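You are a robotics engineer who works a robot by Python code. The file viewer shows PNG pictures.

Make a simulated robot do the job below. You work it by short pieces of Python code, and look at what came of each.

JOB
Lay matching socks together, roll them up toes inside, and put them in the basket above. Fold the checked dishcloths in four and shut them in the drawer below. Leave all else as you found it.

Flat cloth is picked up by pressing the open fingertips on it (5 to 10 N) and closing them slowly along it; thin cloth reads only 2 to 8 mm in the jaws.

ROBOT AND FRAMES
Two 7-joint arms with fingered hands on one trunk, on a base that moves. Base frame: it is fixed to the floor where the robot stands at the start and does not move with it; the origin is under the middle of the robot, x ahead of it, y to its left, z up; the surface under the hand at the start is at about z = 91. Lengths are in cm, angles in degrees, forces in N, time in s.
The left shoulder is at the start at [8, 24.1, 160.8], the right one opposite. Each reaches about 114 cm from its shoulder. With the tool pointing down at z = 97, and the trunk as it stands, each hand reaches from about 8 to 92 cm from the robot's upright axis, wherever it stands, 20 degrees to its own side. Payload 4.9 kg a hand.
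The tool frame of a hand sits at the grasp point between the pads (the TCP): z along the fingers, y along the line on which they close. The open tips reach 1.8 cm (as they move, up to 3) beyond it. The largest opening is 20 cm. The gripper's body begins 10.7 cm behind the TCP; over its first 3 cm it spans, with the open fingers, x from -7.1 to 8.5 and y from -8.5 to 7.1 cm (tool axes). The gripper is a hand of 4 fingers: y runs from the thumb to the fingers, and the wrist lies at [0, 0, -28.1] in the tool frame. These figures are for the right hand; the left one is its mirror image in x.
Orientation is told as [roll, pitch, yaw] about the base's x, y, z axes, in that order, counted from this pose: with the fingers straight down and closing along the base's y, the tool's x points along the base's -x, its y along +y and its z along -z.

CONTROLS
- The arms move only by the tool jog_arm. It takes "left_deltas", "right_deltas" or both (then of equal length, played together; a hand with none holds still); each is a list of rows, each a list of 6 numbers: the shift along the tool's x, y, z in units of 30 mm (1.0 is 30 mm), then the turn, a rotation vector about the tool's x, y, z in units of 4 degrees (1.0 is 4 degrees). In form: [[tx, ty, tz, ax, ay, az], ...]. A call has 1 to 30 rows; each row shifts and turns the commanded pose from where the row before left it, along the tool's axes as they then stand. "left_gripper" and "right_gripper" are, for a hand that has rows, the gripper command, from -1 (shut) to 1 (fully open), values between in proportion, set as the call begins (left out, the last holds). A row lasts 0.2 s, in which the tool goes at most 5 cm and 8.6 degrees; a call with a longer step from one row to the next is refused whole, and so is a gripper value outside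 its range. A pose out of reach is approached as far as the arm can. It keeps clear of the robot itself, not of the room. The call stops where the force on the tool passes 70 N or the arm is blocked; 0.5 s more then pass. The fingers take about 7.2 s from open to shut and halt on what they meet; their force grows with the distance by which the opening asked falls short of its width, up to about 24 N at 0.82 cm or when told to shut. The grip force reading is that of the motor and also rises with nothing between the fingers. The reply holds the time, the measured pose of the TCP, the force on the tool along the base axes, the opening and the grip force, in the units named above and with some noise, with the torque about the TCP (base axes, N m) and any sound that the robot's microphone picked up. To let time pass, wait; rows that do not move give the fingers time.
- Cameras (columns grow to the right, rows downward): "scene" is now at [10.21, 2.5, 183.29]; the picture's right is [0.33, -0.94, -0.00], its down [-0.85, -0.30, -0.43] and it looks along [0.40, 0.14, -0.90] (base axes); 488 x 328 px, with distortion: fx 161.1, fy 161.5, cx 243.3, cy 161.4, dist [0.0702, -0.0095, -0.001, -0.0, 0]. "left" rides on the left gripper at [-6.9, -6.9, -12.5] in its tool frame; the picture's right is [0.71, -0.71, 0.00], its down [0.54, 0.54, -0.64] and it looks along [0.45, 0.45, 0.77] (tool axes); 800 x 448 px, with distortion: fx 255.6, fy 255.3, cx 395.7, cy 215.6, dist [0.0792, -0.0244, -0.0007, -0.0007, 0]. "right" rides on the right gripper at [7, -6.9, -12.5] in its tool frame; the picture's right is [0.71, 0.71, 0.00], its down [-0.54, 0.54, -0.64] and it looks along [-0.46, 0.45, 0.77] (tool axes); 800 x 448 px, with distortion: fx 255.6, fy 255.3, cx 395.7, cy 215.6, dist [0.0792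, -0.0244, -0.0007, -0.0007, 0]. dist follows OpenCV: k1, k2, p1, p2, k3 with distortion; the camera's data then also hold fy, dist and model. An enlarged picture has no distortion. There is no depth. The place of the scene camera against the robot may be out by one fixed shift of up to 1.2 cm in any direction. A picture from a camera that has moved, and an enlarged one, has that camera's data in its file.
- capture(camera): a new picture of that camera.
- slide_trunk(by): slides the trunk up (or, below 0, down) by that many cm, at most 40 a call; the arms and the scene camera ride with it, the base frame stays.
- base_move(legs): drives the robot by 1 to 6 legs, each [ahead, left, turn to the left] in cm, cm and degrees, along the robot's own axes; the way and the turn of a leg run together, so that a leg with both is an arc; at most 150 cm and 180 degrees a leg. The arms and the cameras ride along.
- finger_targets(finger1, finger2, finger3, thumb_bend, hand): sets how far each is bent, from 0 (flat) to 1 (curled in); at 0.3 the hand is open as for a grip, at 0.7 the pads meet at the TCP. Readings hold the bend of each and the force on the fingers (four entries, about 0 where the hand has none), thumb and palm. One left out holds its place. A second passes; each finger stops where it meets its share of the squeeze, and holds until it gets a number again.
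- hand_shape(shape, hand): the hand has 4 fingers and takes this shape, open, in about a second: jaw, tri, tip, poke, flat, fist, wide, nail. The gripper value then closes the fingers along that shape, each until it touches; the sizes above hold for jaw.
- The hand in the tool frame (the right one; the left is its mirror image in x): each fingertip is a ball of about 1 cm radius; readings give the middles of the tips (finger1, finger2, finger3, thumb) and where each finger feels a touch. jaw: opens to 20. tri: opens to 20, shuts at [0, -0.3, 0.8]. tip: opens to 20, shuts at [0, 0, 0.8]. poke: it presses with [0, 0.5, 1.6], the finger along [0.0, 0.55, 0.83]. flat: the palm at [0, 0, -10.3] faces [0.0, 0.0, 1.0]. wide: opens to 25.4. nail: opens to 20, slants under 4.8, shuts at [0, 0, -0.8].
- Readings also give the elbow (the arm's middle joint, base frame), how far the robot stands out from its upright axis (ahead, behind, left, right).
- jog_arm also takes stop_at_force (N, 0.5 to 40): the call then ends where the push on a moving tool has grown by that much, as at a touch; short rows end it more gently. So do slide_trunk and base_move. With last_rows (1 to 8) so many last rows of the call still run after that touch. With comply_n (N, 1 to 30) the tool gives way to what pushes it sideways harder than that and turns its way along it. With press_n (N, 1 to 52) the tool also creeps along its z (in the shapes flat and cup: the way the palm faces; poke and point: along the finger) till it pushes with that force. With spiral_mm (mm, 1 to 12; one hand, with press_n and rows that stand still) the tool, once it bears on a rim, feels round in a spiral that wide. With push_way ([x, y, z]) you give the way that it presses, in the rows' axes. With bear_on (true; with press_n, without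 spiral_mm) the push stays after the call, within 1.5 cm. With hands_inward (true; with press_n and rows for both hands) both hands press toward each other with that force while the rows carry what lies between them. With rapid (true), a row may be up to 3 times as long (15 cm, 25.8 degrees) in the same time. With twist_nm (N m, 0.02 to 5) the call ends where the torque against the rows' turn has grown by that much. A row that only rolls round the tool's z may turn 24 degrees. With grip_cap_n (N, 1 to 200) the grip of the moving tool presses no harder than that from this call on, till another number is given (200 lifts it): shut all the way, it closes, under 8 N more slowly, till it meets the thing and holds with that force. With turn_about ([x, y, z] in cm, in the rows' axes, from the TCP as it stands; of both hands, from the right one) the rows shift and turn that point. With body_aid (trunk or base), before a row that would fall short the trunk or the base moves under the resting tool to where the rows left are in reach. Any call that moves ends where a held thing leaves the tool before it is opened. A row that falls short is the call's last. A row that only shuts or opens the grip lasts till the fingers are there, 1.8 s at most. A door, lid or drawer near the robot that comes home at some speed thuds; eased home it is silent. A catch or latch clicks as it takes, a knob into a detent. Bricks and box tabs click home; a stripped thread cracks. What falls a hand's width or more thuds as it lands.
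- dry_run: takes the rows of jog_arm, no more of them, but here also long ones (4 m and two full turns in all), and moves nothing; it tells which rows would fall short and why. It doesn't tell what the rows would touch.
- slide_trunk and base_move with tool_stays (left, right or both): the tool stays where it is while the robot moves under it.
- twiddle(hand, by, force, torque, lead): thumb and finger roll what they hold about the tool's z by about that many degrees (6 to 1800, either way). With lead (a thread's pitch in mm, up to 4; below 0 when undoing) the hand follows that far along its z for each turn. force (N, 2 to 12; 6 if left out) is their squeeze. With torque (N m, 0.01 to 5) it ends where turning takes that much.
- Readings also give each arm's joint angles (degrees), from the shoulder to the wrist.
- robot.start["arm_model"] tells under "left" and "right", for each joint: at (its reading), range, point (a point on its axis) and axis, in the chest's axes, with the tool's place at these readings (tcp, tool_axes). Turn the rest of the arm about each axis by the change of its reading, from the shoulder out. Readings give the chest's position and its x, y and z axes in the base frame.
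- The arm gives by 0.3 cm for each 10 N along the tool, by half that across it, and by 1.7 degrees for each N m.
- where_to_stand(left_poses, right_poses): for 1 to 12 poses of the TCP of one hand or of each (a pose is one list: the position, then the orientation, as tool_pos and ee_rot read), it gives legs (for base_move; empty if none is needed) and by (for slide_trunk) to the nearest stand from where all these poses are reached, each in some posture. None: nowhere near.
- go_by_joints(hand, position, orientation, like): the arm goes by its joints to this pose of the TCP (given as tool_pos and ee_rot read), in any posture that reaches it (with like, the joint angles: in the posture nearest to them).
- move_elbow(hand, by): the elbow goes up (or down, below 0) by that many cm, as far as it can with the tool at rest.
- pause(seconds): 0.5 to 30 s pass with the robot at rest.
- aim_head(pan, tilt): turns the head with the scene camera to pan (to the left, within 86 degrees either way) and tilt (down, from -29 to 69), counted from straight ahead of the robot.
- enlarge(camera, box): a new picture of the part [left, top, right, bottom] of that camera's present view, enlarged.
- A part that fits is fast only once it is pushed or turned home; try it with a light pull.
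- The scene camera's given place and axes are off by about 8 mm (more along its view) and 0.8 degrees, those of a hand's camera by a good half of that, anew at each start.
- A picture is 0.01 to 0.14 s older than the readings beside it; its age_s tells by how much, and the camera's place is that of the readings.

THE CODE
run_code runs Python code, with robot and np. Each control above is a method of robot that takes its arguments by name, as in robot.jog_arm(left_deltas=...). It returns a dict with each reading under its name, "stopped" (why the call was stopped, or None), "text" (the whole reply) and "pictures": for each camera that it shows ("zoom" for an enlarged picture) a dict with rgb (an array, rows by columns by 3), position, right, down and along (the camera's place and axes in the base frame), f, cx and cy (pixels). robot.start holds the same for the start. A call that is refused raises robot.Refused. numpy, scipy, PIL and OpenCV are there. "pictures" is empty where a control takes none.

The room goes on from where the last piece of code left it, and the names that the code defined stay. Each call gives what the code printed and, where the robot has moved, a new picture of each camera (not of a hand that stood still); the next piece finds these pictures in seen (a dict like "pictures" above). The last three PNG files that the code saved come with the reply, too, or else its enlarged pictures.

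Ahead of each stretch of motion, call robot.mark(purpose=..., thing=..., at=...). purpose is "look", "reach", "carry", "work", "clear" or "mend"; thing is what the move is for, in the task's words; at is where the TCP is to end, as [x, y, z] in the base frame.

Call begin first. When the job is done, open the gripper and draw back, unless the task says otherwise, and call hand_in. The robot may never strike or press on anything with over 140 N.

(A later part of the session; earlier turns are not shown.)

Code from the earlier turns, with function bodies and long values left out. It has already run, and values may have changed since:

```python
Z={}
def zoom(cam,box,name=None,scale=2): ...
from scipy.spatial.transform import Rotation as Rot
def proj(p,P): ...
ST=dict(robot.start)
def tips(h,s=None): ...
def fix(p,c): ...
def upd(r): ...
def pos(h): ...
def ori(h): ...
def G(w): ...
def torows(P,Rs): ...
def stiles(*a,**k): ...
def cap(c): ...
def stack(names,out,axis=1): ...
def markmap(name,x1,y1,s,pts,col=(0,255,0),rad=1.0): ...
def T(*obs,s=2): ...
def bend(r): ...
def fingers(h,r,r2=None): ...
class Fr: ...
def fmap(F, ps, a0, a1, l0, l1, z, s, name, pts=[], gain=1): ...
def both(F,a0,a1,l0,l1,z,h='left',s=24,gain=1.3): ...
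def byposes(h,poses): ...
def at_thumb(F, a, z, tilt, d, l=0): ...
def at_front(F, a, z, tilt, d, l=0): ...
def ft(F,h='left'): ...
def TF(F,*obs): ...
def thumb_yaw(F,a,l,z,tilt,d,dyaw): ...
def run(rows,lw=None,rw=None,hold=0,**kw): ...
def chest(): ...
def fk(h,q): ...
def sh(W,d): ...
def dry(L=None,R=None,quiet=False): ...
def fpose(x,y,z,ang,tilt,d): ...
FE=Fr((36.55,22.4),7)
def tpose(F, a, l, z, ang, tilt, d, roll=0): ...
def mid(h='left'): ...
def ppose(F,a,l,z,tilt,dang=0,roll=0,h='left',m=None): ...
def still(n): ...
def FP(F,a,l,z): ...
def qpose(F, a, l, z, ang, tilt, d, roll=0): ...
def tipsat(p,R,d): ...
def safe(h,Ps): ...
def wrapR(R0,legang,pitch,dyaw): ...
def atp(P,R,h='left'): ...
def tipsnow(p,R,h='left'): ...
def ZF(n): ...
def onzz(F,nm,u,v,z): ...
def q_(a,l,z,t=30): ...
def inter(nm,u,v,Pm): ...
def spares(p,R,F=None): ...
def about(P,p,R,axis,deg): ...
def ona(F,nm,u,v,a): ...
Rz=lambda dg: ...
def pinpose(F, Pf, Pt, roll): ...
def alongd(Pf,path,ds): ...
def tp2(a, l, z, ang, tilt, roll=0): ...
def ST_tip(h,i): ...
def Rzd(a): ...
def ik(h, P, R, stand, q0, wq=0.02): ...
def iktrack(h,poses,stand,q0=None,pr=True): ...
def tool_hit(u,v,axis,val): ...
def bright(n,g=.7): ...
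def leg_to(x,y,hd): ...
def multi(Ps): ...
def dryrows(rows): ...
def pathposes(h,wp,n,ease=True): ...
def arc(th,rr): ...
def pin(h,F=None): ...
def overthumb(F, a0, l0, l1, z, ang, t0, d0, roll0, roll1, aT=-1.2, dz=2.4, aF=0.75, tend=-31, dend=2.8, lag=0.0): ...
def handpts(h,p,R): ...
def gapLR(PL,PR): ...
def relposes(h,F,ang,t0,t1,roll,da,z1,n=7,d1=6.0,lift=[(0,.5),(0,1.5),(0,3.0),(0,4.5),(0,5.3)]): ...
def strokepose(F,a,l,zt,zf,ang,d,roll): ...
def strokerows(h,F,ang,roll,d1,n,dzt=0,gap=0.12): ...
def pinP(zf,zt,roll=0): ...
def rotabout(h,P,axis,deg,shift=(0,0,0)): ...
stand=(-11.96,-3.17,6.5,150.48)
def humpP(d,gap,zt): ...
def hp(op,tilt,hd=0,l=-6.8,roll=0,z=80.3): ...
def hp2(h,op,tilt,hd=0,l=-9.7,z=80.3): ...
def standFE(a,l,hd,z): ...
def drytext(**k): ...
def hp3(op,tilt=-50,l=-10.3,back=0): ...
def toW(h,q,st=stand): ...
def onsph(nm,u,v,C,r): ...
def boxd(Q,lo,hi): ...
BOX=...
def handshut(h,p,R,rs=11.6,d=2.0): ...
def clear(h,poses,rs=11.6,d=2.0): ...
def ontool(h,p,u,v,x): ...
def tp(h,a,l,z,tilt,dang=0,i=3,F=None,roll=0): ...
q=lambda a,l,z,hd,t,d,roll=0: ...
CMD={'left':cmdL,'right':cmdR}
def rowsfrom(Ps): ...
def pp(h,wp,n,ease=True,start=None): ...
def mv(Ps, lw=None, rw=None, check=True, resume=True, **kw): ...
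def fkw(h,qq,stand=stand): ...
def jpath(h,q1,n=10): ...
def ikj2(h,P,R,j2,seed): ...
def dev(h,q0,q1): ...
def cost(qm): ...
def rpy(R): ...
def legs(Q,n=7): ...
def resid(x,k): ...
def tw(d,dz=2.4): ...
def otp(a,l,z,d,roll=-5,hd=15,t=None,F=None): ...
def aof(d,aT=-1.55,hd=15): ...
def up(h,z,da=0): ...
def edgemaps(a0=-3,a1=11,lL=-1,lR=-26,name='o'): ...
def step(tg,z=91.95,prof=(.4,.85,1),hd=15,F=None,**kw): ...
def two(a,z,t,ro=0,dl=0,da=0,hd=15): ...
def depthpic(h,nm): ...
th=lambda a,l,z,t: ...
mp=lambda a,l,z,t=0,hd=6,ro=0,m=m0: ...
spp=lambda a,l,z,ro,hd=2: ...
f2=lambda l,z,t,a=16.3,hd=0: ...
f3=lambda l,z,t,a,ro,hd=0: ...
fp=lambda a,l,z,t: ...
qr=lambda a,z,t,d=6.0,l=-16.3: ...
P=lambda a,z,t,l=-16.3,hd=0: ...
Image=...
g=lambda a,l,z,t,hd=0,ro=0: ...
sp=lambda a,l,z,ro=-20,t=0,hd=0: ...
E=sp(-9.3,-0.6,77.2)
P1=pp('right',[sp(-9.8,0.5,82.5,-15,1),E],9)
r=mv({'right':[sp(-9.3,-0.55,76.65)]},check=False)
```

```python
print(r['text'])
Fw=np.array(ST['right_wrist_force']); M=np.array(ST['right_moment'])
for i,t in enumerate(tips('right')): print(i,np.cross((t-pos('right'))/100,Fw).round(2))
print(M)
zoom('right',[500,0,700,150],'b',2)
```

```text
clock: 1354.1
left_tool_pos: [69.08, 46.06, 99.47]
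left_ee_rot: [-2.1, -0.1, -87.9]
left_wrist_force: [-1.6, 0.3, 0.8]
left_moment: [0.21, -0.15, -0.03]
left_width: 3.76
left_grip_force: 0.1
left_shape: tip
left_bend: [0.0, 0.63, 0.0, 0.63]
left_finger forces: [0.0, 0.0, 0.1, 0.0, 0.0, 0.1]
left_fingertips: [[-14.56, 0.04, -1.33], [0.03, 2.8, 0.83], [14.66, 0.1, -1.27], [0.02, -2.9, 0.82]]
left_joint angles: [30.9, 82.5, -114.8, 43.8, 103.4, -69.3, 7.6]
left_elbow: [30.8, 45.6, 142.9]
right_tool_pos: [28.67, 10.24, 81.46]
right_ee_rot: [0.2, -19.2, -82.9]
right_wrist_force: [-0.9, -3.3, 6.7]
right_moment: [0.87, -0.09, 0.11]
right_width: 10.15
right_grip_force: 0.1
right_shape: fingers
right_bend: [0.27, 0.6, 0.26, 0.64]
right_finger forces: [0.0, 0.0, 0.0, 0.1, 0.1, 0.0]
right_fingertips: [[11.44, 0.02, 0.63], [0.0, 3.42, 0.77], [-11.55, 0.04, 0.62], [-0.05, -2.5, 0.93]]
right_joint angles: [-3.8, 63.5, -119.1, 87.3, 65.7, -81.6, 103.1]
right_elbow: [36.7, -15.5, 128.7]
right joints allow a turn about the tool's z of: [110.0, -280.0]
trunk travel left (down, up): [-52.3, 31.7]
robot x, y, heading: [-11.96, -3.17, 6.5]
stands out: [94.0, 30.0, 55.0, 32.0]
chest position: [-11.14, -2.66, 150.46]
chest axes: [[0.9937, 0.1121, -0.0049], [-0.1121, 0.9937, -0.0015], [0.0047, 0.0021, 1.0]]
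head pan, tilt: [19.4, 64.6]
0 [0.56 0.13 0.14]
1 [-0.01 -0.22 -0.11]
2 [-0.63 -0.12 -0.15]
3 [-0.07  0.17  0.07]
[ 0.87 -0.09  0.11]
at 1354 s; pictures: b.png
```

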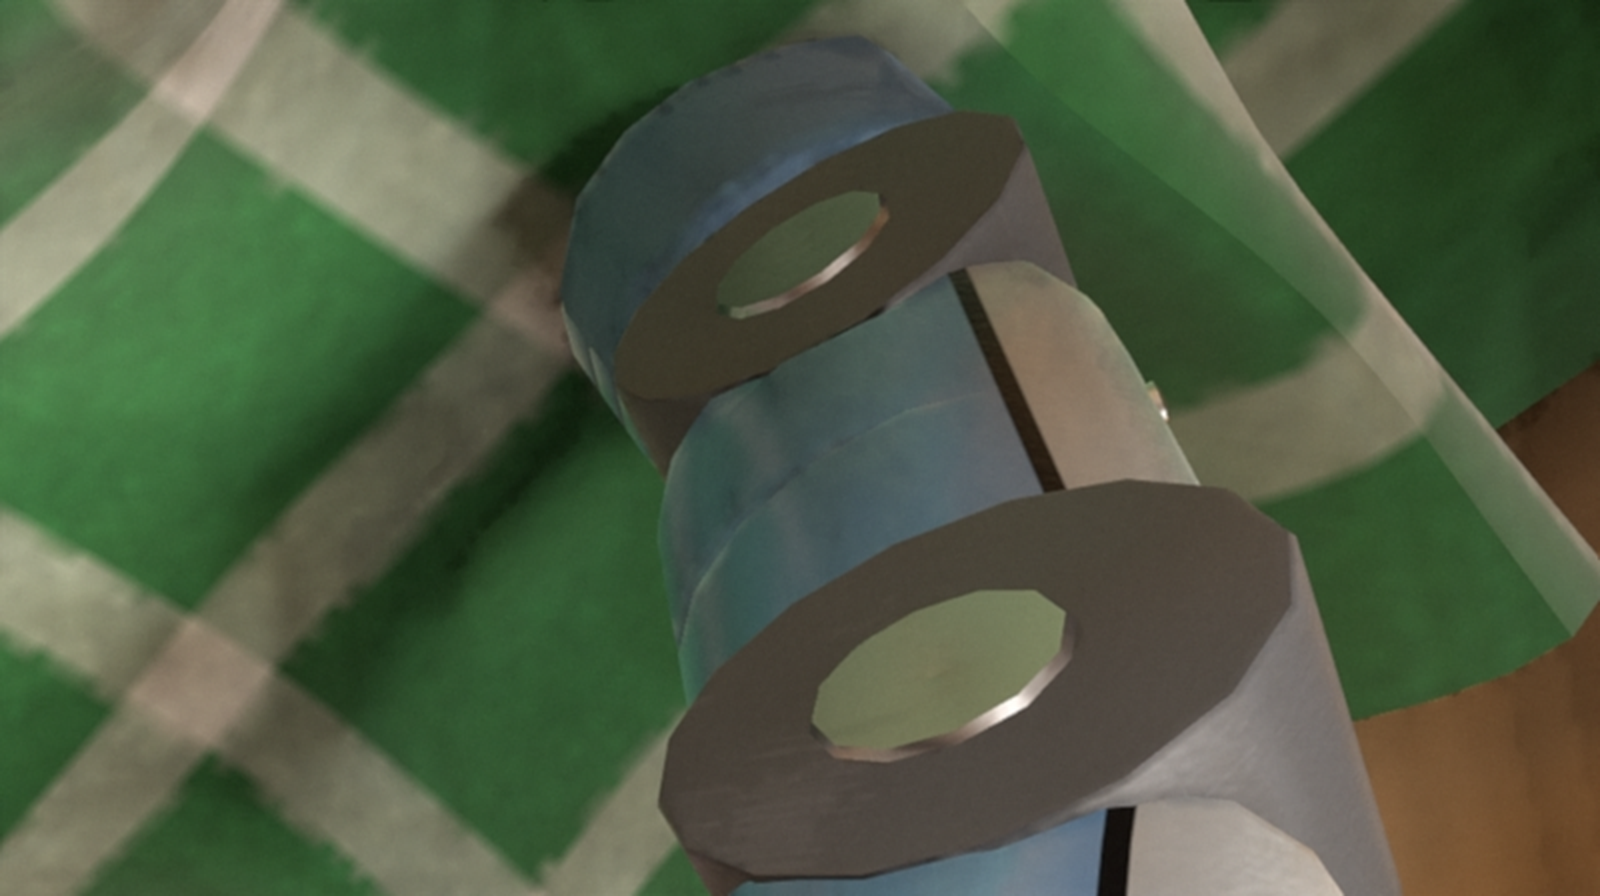

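```python
P1=pp('right',[sp(-9.0,3.6,76.8)],7)
r=mv({'right':P1})
print(ST['right_joint angles'],ST['right_wrist_force'],ST['right_fingertips'][0],[FE.of(t).round(2) for t in tips('right')][0])
fmap(FE,cap('right'),-24,4,-20,10,76.3,28,'o',tips('right'),1.4); zoom('scene',[222,163,258,199],'a',2)
```

```text
right rows 7 max step 0.7 cm 0.0 deg
every row is in reach
[-9.1, 63.0, -115.9, 81.4, 67.6, -81.8, 101.4] [-0.2, -3.6, 4.4] [11.29, 0.01, 0.78] [-8.98  3.34 77.02]
at 1356 s; pictures: scene, right, o.png, a.png
```

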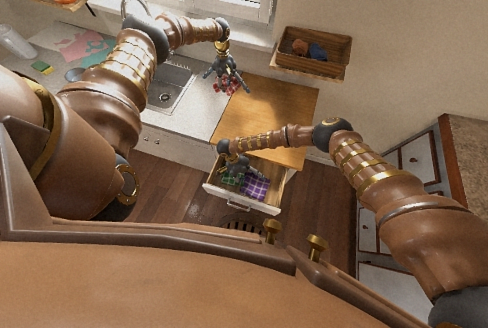

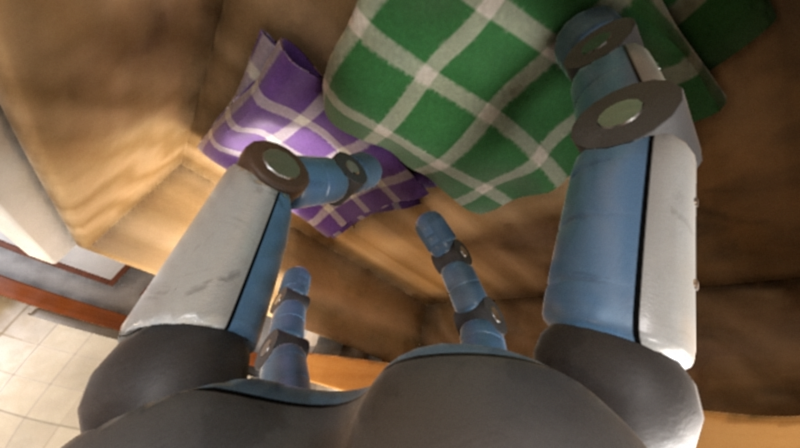

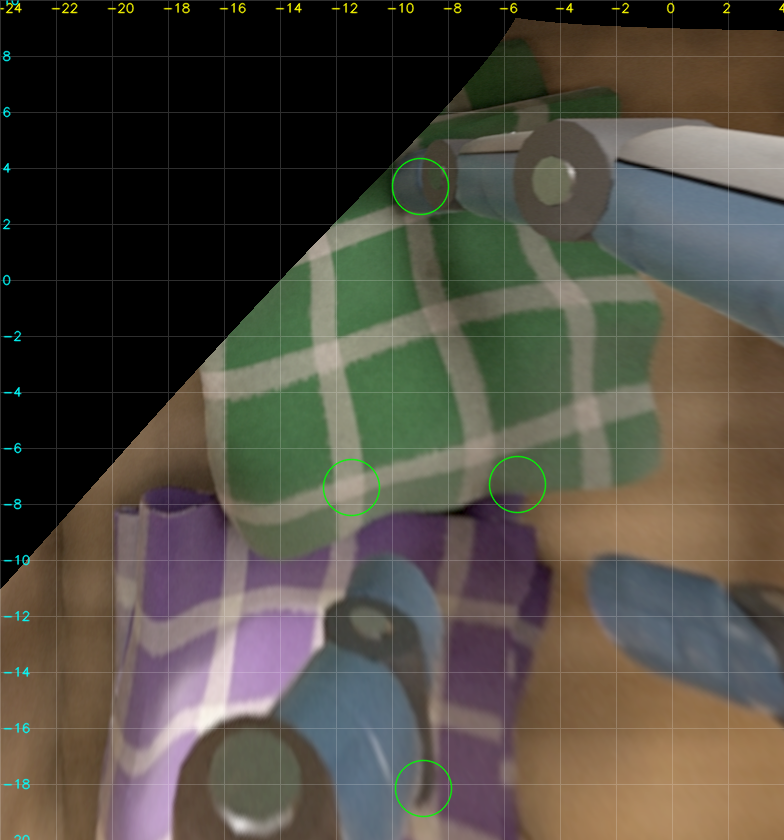

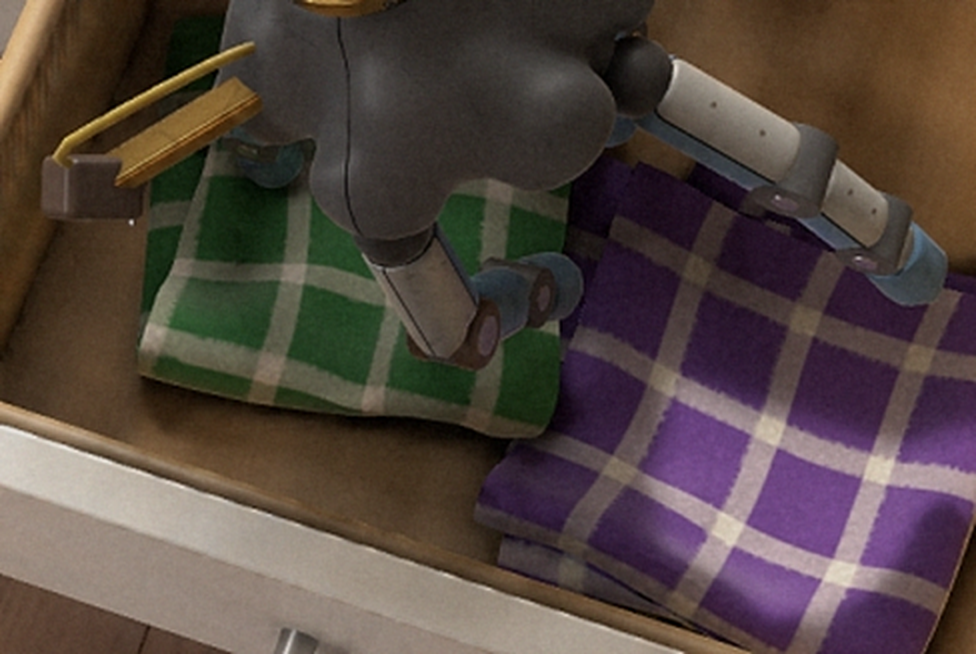

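```python
P1=pp('right',[sp(-9.2,3.2,80.5,-18),g(-10,-11,90,-3,0,-8),g(-9,-22,98,-6,4,0)],13)
clear('right',P1[::2],11.6,5.5); iktrack('right',P1[::2],stand)
robot.mark(purpose='clear',thing='green checked dishcloth',at=[float(x) for x in P1[-1][0]])
r=mv({'right':P1})
print(ST['right_joint angles'])
zoom('scene',[220,158,264,198],'a',2); fmap(FE,cap('scene') if False else Z['a'],-24,4,-20,10,76.3,28,'o',[],1.4)
```

```text
[-9.  -7.2 81. ] {'panel': 4.5, 'table': 1.3, 'rwall': 10.0, 'lwall': 3.4, 'floor': 1.1}
[-9.2 -7.6 84.4] {'panel': 4.4, 'table': 1.1, 'rwall': 9.6, 'lwall': 4.0, 'floor': 5.0}
[-9.8 -9.8 88.6] {'panel': 5.8, 'table': 2.9, 'rwall': 8.3, 'lwall': 6.8, 'floor': 10.4}
[-10.1 -12.8  91.9] {'panel': 7.7, 'table': 5.3, 'rwall': 7.7, 'lwall': 10.6, 'floor': 14.6}
[ -9.9 -16.3  94.9] {'panel': 9.8, 'table': 7.1, 'rwall': 8.7, 'lwall': 15.3, 'floor': 18.1}
[ -9.3 -20.2  97.2] {'panel': 12.0, 'table': 8.1, 'rwall': 10.5, 'lwall': 20.2, 'floor': 20.9}
[ -9. -22.  98.] {'panel': 12.7, 'table': 8.4, 'rwall': 11.3, 'lwall': 22.3, 'floor': 21.7}
[  -9.   61. -113.   80.   66.  -84.  100.] 0.0 [ 35. -12. 127.]
[  -5.   63. -113.   87.   66.  -85.  102.] 0.0 [ 37. -14. 129.]
[   4.   65. -114.  102.   61.  -85.  107.] 0.0 [ 39. -20. 130.]
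[  11.   68. -115.  112.   58.  -84.  108.] 0.0 [ 40. -26. 132.]
[  18.   70. -117.  120.   56.  -84.  107.] 0.0 [ 41. -31. 134.]
[  26.   72. -118.  127.   54.  -83.  104.] 0.01 [ 40. -37. 135.]
[  30.   72. -118.  129.   53.  -82.  102.] 0.01 [ 39. -40. 135.]
right rows 13 max step 2.4 cm 3.4 deg
every row is in reach
[27.0, 79.6, -121.3, 130.0, 54.6, -76.0, 107.0]
at 1359 s; pictures: scene, right, a.png, o.png
```

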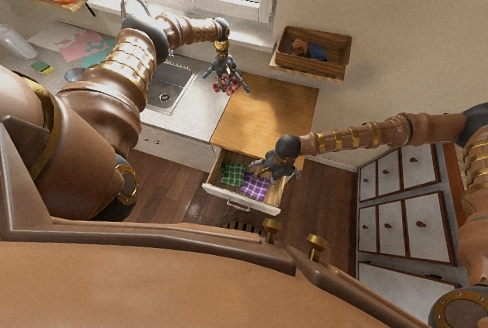

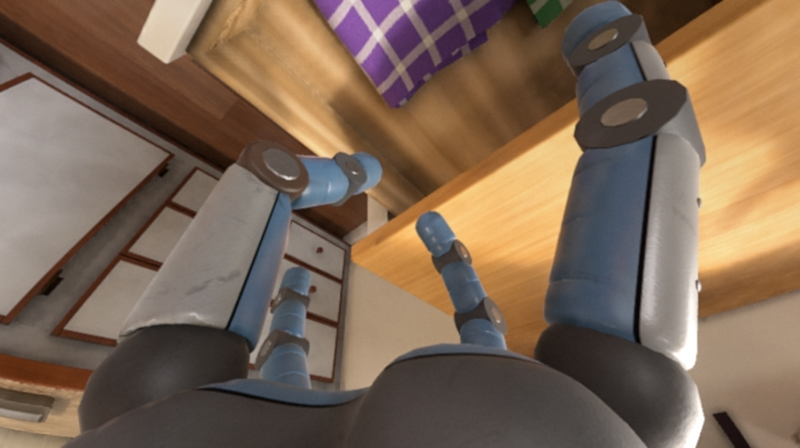

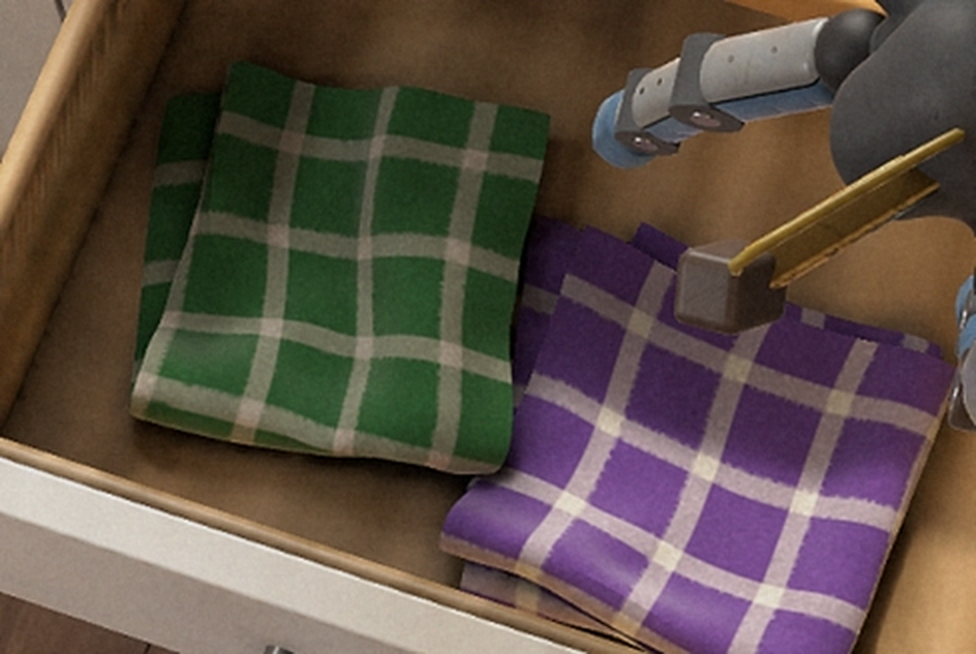

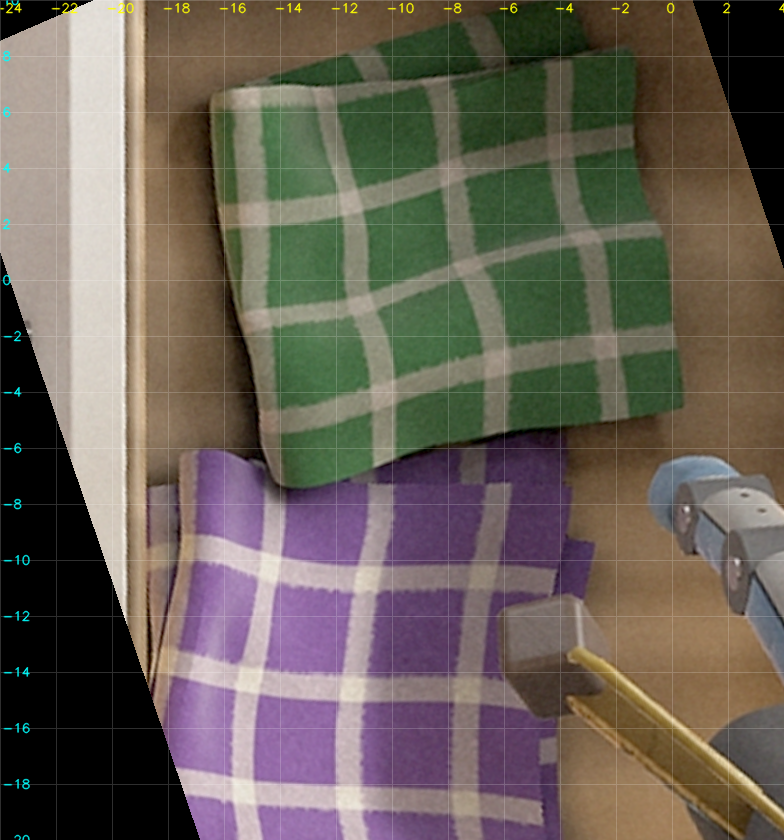

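```python
both(FE,28,60,8,40,91.3,'left',22,1.3)
LK=g(-3.5,-31,97.5,-52,85)
P1=pp('right',[g(-6.5,-27,99,-28,45),LK],14)
clear('right',P1[::2],11.6,5.5); iktrack('right',P1[::2]+[P1[-1]],stand)
print(FE.of(LK[0]+LK[1]@np.array([7,-6.9,-12.5])))
print(dryrows(rowsfrom({'right':P1})))
```

```text
[ -8.9 -22.2  98.1] {'panel': 12.8, 'table': 8.5, 'rwall': 11.3, 'lwall': 22.5, 'floor': 21.7}
[ -8.4 -23.5  98.5] {'panel': 13.2, 'table': 7.7, 'rwall': 11.7, 'lwall': 24.4, 'floor': 21.9}
[ -7.5 -25.3  98.9] {'panel': 12.8, 'table': 6.5, 'rwall': 11.2, 'lwall': 27.2, 'floor': 21.9}
[ -6.5 -27.   99. ] {'panel': 11.8, 'table': 6.8, 'rwall': 10.7, 'lwall': 30.2, 'floor': 21.7}
[ -5.5 -28.5  98.8] {'panel': 11.6, 'table': 6.2, 'rwall': 10.1, 'lwall': 33.7, 'floor': 21.1}
[ -4.4 -29.9  98.2] {'panel': 11.0, 'table': 5.6, 'rwall': 9.2, 'lwall': 37.3, 'floor': 20.2}
[ -3.6 -30.9  97.6] {'panel': 10.4, 'table': 4.6, 'rwall': 8.5, 'lwall': 39.9, 'floor': 19.5}
[  29.   75. -119.  130.   53.  -79.  103.] 0.01 [ 40. -40. 137.]
[  35.   74. -122.  134.   44.  -79.   92.] 0.01 [ 38. -44. 136.]
[  45.   72. -126.  138.   32.  -74.   74.] 0.02 [ 34. -50. 135.]
[  57.   71. -129.  139.   25.  -63.   53.] 0.02 [ 28. -56. 133.]
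[  68.   73. -131.  135.   33.  -42.   27.] 0.01 [ 22. -62. 135.]
[  70.   77. -133.  126.   63.  -22.  -13.] 0.02 [ 21. -63. 137.]
[  80.   64. -125.  118.   93.  -38.  -59.] 0.02 [ 14. -63. 129.]
[  81.   62. -124.  116.   95.  -41.  -62.] 0.01 [ 13. -62. 127.]
[-11.76 -45.06 100.25]
right rows 14 max step 1.1 cm 8.3 deg
every row is in reach
True
at 1359 s; pictures: scene, o.png
```

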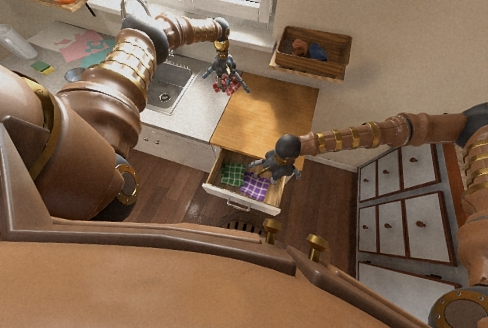

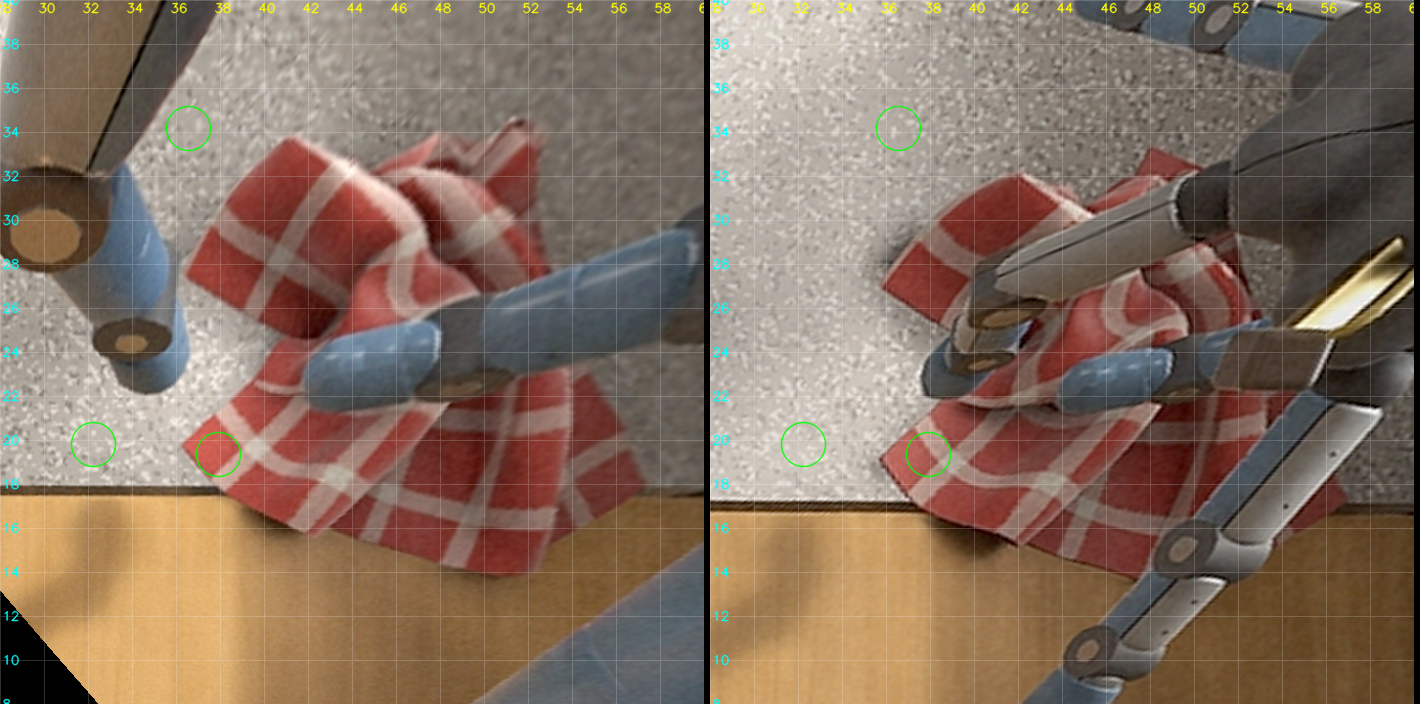

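```python
W=lambda a,l,z: FE.O+FE.u*a+FE.v*l+np.array([0,0,z])
def camp(p,R,h='right'):
    s=1 if h=='right' else -1
    return dict(position=p+R@np.array([7*s,-6.9,-12.5]),right=R@np.array([.71,.71*s,0]),down=R@np.array([-.54*s,.54,-.64]),along=R@np.array([-.46*s,.45,.77]))
def pxof(c,X):
    d=X-c['position']; z=d@c['along']; return np.array([395.7+255.6*(d@c['right'])/z,215.6+255.3*(d@c['down'])/z]) if z>0 else np.array([-999,-999])
tg=[W(-2,-6.5,77),W(-9,-7,77)]
best=[]
rng=np.random.default_rng(0)
for k in range(60000):
    a,l,z,t,hd,ro=rng.uniform(-16,4),rng.uniform(-44,-24),rng.uniform(90,104),rng.uniform(-60,0),rng.uniform(10,90),rng.uniform(0,45)
    p,R=g(a,l,z,t,hd,ro); c=camp(p,R); C=FE.of(c['position']); d=C-np.array([-4,-6.5,77])
    el=np.degrees(np.arctan2(d[2],np.hypot(d[0],d[1])))
    if el>33 or C[0]>-3 or C[0]<-20: continue
    px=[pxof(c,X) for X in tg]
    if not all((400<x<550 and 15<y<200) or (250<x<400 and 15<y<125) or (725<x<790 and 15<y<300) for x,y in px): continue
    Q,r_=handshut('right',p,R,11.6,5.5); Q=np.array([FE.of(x) for x in Q])
    if min(float((boxd(Q,*b)-r_).min()) for b in BOX.values())<3.5: continue
    ang=np.degrees(Rot.from_matrix(R@ori('right').T).magnitude())
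    best.append((ang+np.linalg.norm(p-pos('right'))*1.2,round(ang),np.round([a,l,z,t,hd,ro]),C.round(),round(el),np.round(px).tolist()))
best.sort(key=lambda x:x[0])
for b in best[:10]: print(b)
```

```text
(np.float64(64.91356480472581), 39, array([-10., -42.,  92., -18.,  30.,  30.]), array([-20., -47., 105.]), 33, [[530.0, 81.0], [527.0, 33.0]])
(np.float64(66.64108935938418), 42, array([ -8., -41.,  93., -26.,  40.,  20.]), array([-19., -46., 104.]), 33, [[529.0, 70.0], [540.0, 16.0]])
(np.float64(67.04311058888361), 42, array([-10., -41.,  92., -16.,  39.,  25.]), array([-19., -47., 105.]), 33, [[544.0, 120.0], [550.0, 74.0]])
(np.float64(67.34359883672258), 44, array([ -6., -40.,  93., -26.,  42.,  20.]), array([-18., -46., 104.]), 33, [[526.0, 74.0], [537.0, 20.0]])
(np.float64(67.86078953893511), 47, array([-10., -38.,  91., -22.,  45.,  25.]), array([-20., -44., 103.]), 33, [[510.0, 131.0], [517.0, 86.0]])
(np.float64(68.29229005199011), 46, array([ -8., -39.,  91., -23.,  42.,  27.]), array([-18., -45., 103.]), 33, [[509.0, 104.0], [513.0, 55.0]])
(np.float64(68.66770194928327), 43, array([ -9., -42.,  91., -22.,  40.,  23.]), array([-19., -48., 103.]), 31, [[540.0, 91.0], [550.0, 41.0]])
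(np.float64(69.23500439786241), 48, array([ -8., -38.,  92., -27.,  48.,  16.]), array([-19., -45., 103.]), 32, [[518.0, 102.0], [534.0, 53.0]])
(np.float64(69.5351017024862), 49, array([-11., -37.,  91., -20.,  32.,  41.]), array([-19., -44., 103.]), 33, [[481.0, 114.0], [471.0, 72.0]])
(np.float64(70.36005129453976), 48, array([-10., -40.,  92., -24.,  45.,  26.]), array([-19., -46., 104.]), 32, [[508.0, 118.0], [513.0, 73.0]])
at 1359 s; pictures: none, as the robot has not moved
```

```python
LK=g(-7,-41,93.5,-25,45,22)
PR=pp('right',[g(-8,-32,97.5,-15,24,10),LK],12)
PL=pp('left',[q(38.9,19.8,93.5,-5,4,5.7)],8)
clear('right',PR[::2]+[PR[-1]],11.6,5.5); iktrack('right',PR[::3]+[PR[-1]],stand)
robot.mark(purpose='reach',thing='red checked dishcloth',at=[float(x) for x in PL[-1][0]])
r=mv({'right':PR,'left':PL})
print(ST['right_joint angles'],ST['left_wrist_force'],ST['left_finger forces']); ft(FE,'left')
c=cap('right'); u=proj(c,W(-7,-5,77)); print(u)
zoom('right',[int(u[0])-75,max(0,int(u[1])-50),int(u[0])+75,max(0,int(u[1])-50)+100],'b',2)
zoom('left',[290,80,560,290],'a',2)
```

```text
[ -9.  -22.5  98. ] {'panel': 12.8, 'table': 8.4, 'rwall': 11.3, 'lwall': 22.7, 'floor': 21.6}
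[ -8.6 -25.8  97.9] {'panel': 12.8, 'table': 7.6, 'rwall': 10.8, 'lwall': 26.2, 'floor': 21.4}
[ -8.2 -30.   97.7] {'panel': 12.6, 'table': 6.5, 'rwall': 10.0, 'lwall': 30.6, 'floor': 21.0}
[ -7.8 -33.9  97.1] {'panel': 13.1, 'table': 7.0, 'rwall': 10.1, 'lwall': 35.2, 'floor': 20.7}
[ -7.4 -37.7  95.5] {'panel': 12.3, 'table': 6.3, 'rwall': 10.7, 'lwall': 39.6, 'floor': 20.1}
[ -7.  -40.6  93.7] {'panel': 11.1, 'table': 5.5, 'rwall': 11.0, 'lwall': 43.1, 'floor': 19.8}
[ -7.  -41.   93.5] {'panel': 11.0, 'table': 5.4, 'rwall': 11.1, 'lwall': 43.5, 'floor': 19.8}
[  30.   75. -119.  130.   53.  -79.  103.] 0.01 [ 40. -40. 137.]
[  47.   74. -124.  135.   44.  -72.   84.] 0.01 [ 33. -51. 136.]
[  67.   73. -128.  135.   45.  -58.   54.] 0.01 [ 23. -61. 135.]
[  80.   73. -129.  126.   67.  -45.   12.] 0.01 [ 14. -66. 135.]
[  83.   70. -128.  122.   76.  -46.   -2.] 0.01 [ 12. -66. 133.]
right rows 12 max step 2.2 cm 5.0 deg
left rows 12 max step 0.8 cm 0.3 deg
left hand would fall short: row 8 (row 8: the arm is stretched; short by 0.3 cm and 0.0 degrees; the last pose is in reach with the trunk moved by -5.0 cm; with body_aid the robot looks for a place from which the rows are in reach)
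[27.0, 79.6, -121.3, 130.0, 54.6, -76.0, 107.0] [-1.1, -1.1, 0.2] [0.1, 0.1, 0.0, 0.0, 0.0, 0.1]
front,rear: [array([37.94, 19.34, 98.53]), array([32.27, 19.82, 98.75])]
[529.85 -31.67]
at 1359 s; pictures: scene, b.png, a.png
```

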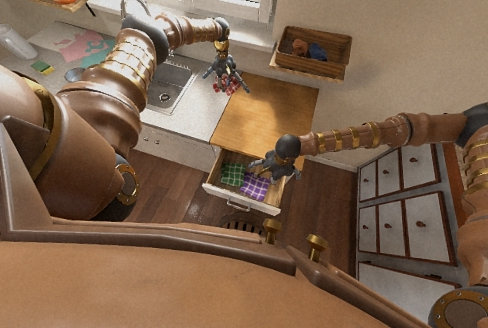

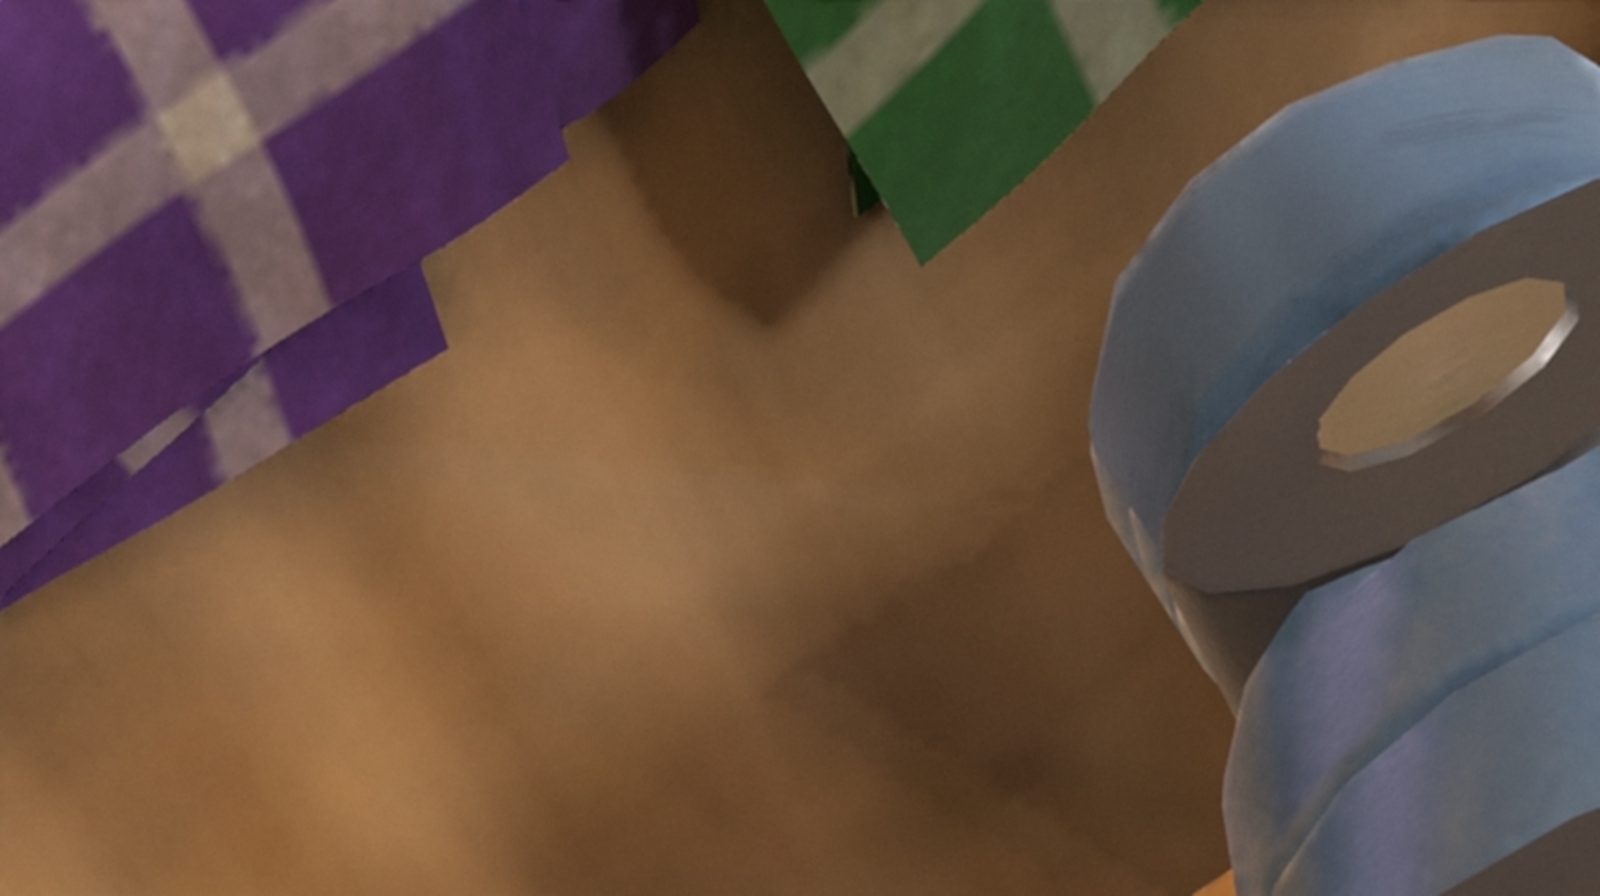

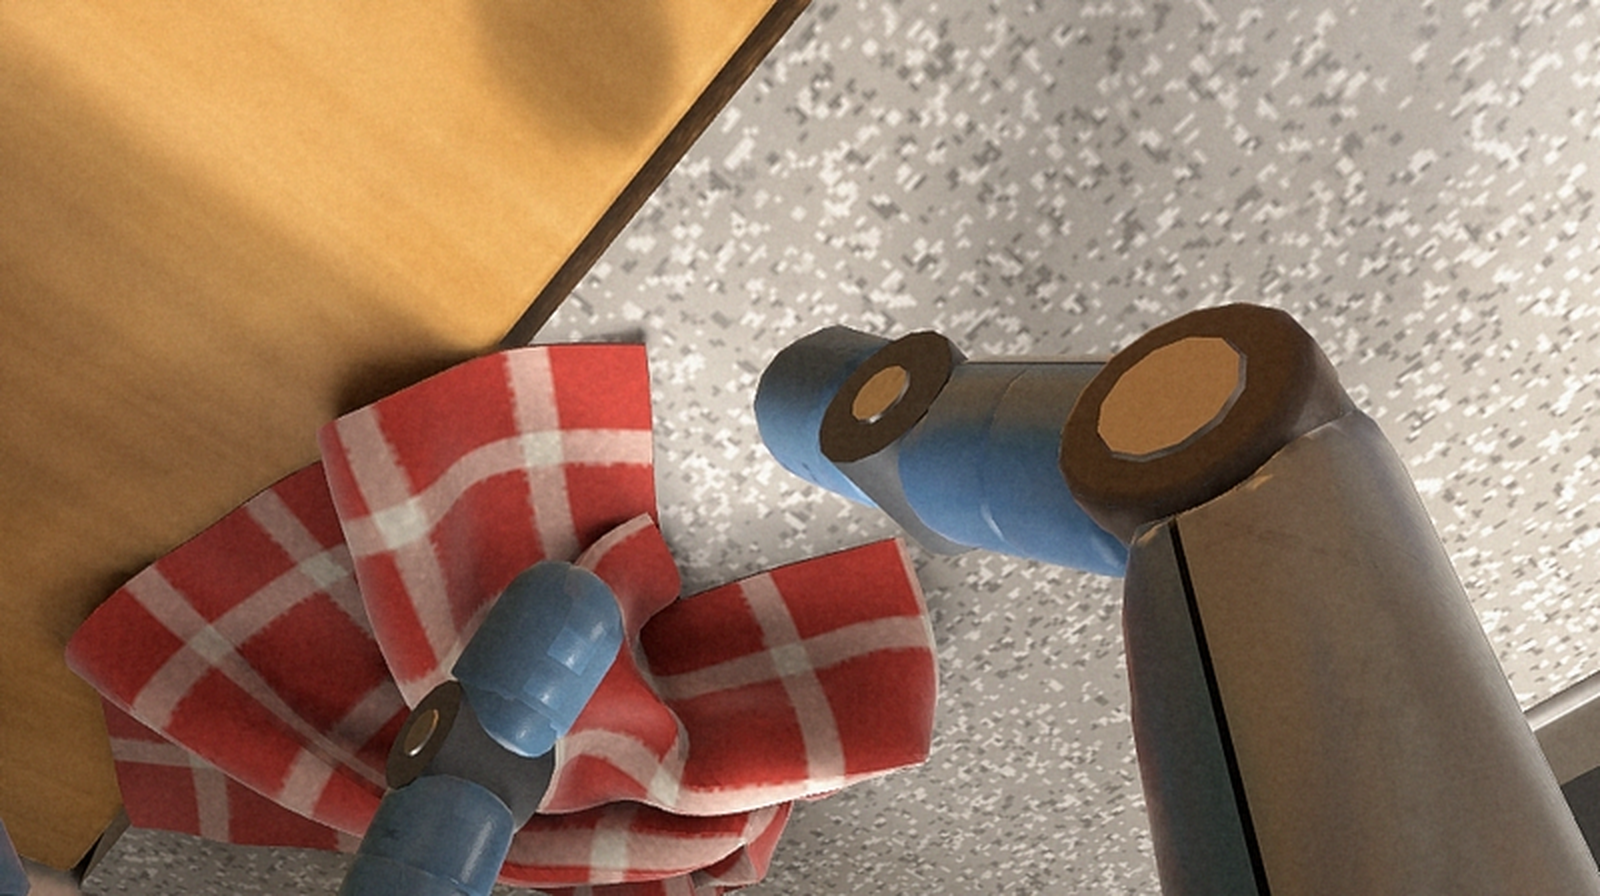

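```python
LK=g(-7,-41,98.5,-25,45,22)
PR=pp('right',[g(-8,-32,99,-15,24,10),LK],12)
PL=pp('left',[q(38.6,19.8,98.6,-5,3,5.7)],6)
r=mv({'right':PR,'left':PL})
if r and not r['bad']:
    r=upd(robot.slide_trunk(by=-5)); print(r['stopped'])
    for h in CMD: CMD[h]=(pos(h),ori(h))
print(ST['right_joint angles'],ST['left_joint angles'],ST['left_wrist_force'],ST['left_finger forces'],ST['chest position'],stand); ft(FE,'left')
c=cap('right'); u=proj(c,W(-7,-5,77)); print(u)
zoom('right',[int(u[0])-75,max(0,int(u[1])-50),int(u[0])+75,max(0,int(u[1])-50)+100],'b',2)
zoom('left',[290,80,560,290],'a',2)
```

```text
right rows 12 max step 2.1 cm 5.0 deg
left rows 12 max step 0.2 cm 0.2 deg
every row is in reach
None
[57.7, 101.9, -146.3, 127.3, 80.8, -7.2, 16.5] [29.1, 81.6, -113.9, 38.9, 104.0, -71.2, 4.5] [-0.8, -1.6, 0.7] [0.1, 0.0, 0.1, 0.0, 0.0, 0.0] [-11.18, -2.92, 145.52] (-11.96, -3.17, 6.5, 150.48)
front,rear: [array([38.34, 19.84, 93.78]), array([32.67, 20.31, 94.09])]
[538.55  45.55]
at 1364 s; pictures: scene, right, left, b.png, a.png
```

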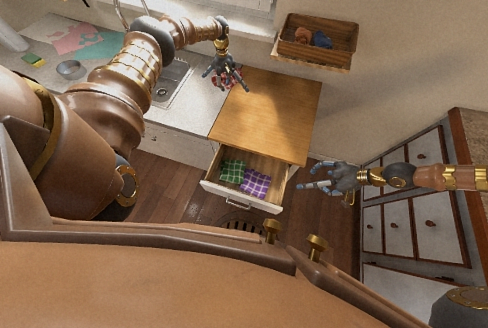

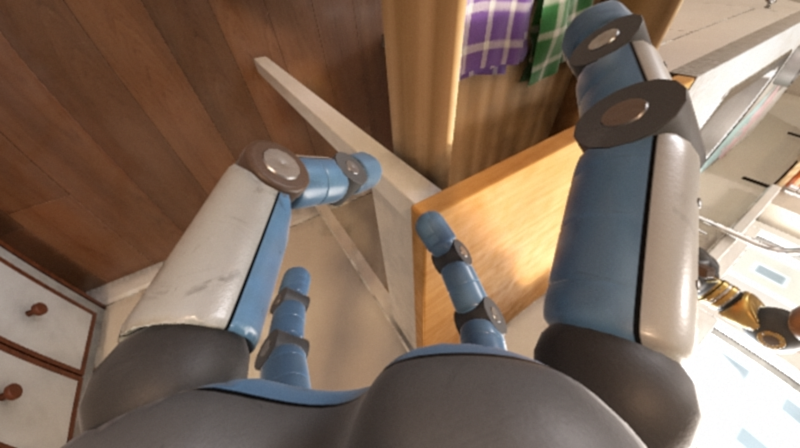

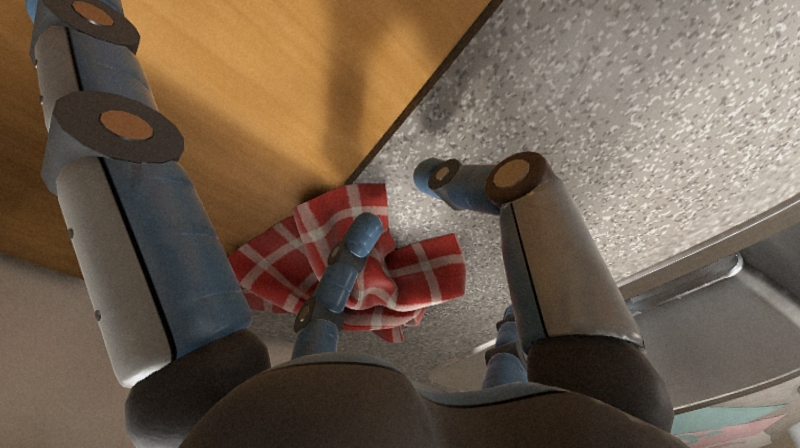

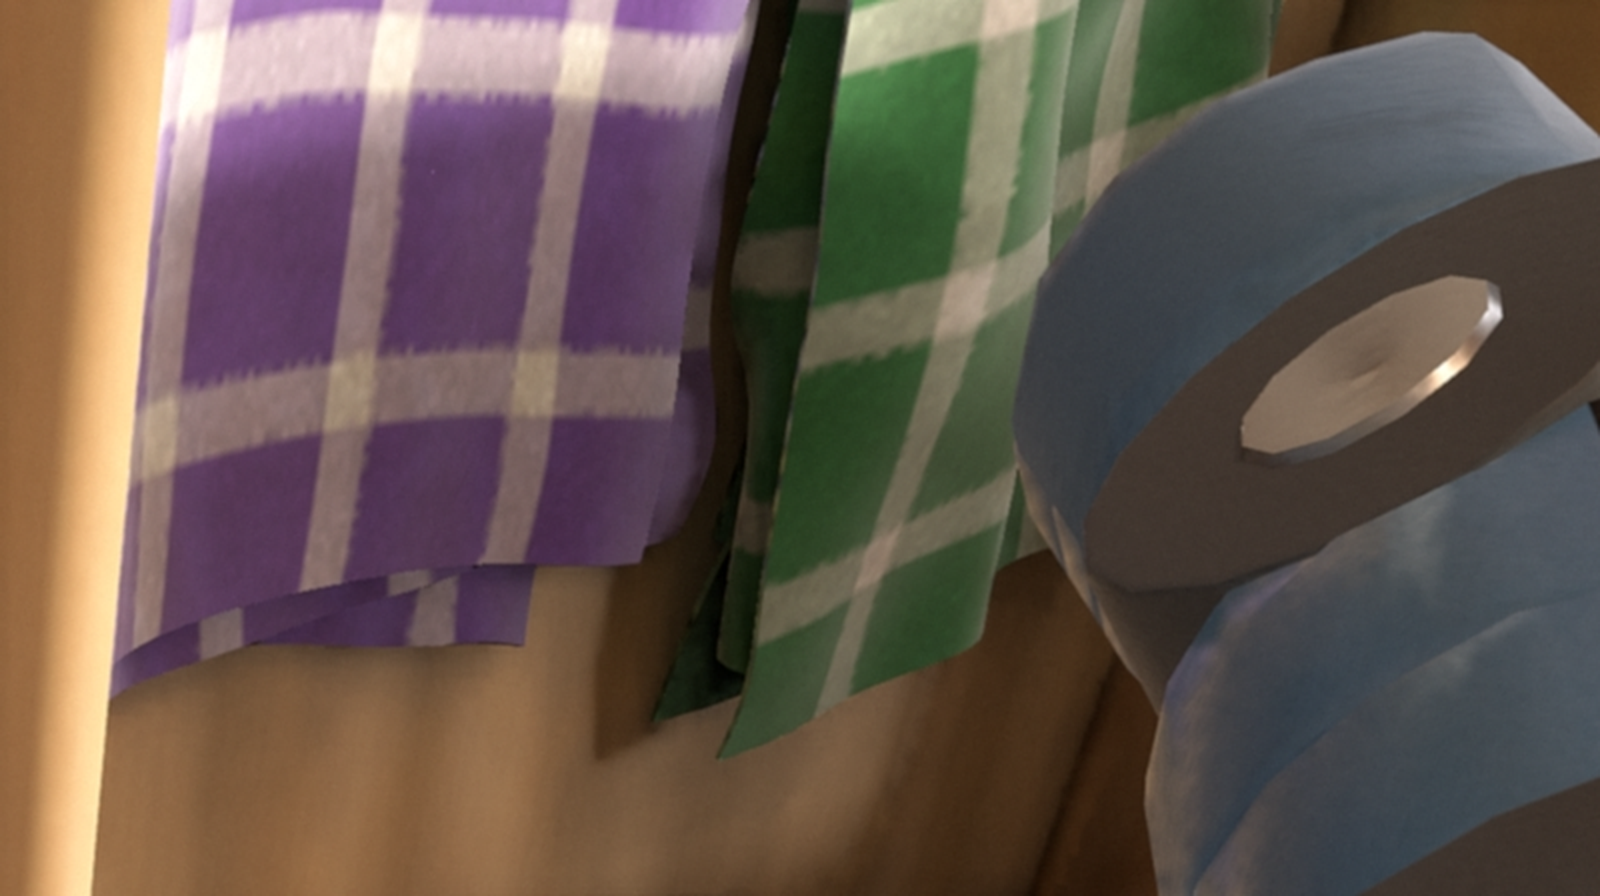

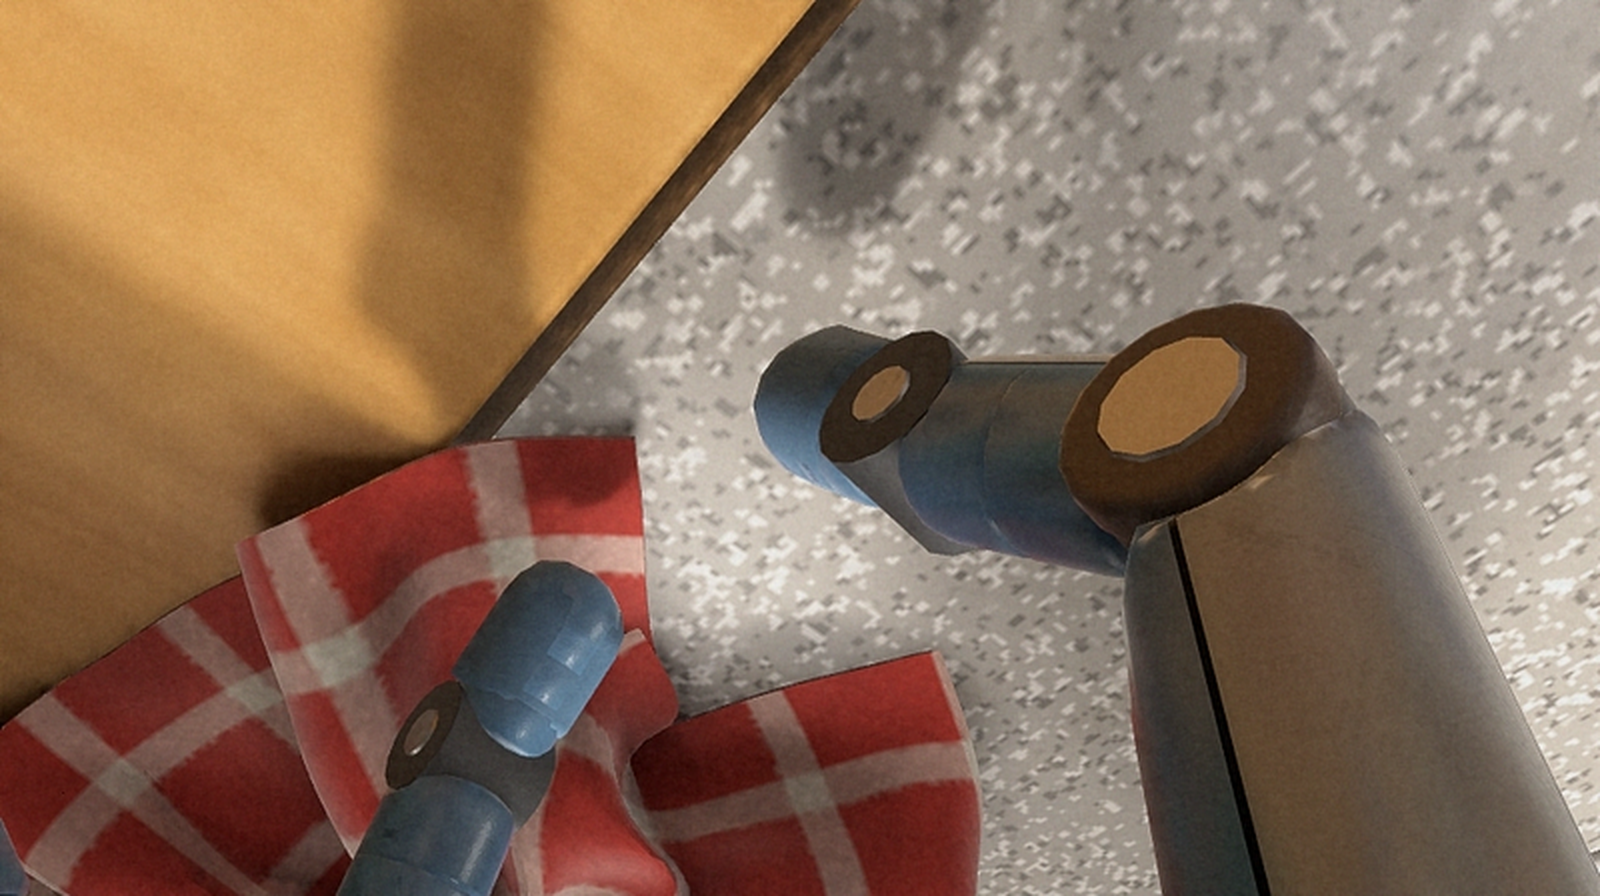

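```python
p=zoom('right',[505,20,565,100]); 
im=(255*(p['rgb']/255.)**(1/1.9)).astype(np.uint8); print(im.shape)
Image.fromarray(im).resize((im.shape[1]*2,im.shape[0]*2),Image.LANCZOS).save('b.png')
p=zoom('right',[505,0,575,45]); 
im=(255*(p['rgb']/255.)**(1/1.9)).astype(np.uint8); print(im.shape)
Image.fromarray(im).resize((im.shape[1]*2,im.shape[0]*2),Image.LANCZOS).save('c.png')
zoom('scene',[215,153,275,205],'a',2)
```

```text
(448, 800, 3)
(448, 800, 3)
at 1364 s; pictures: b.png, c.png, a.png
```

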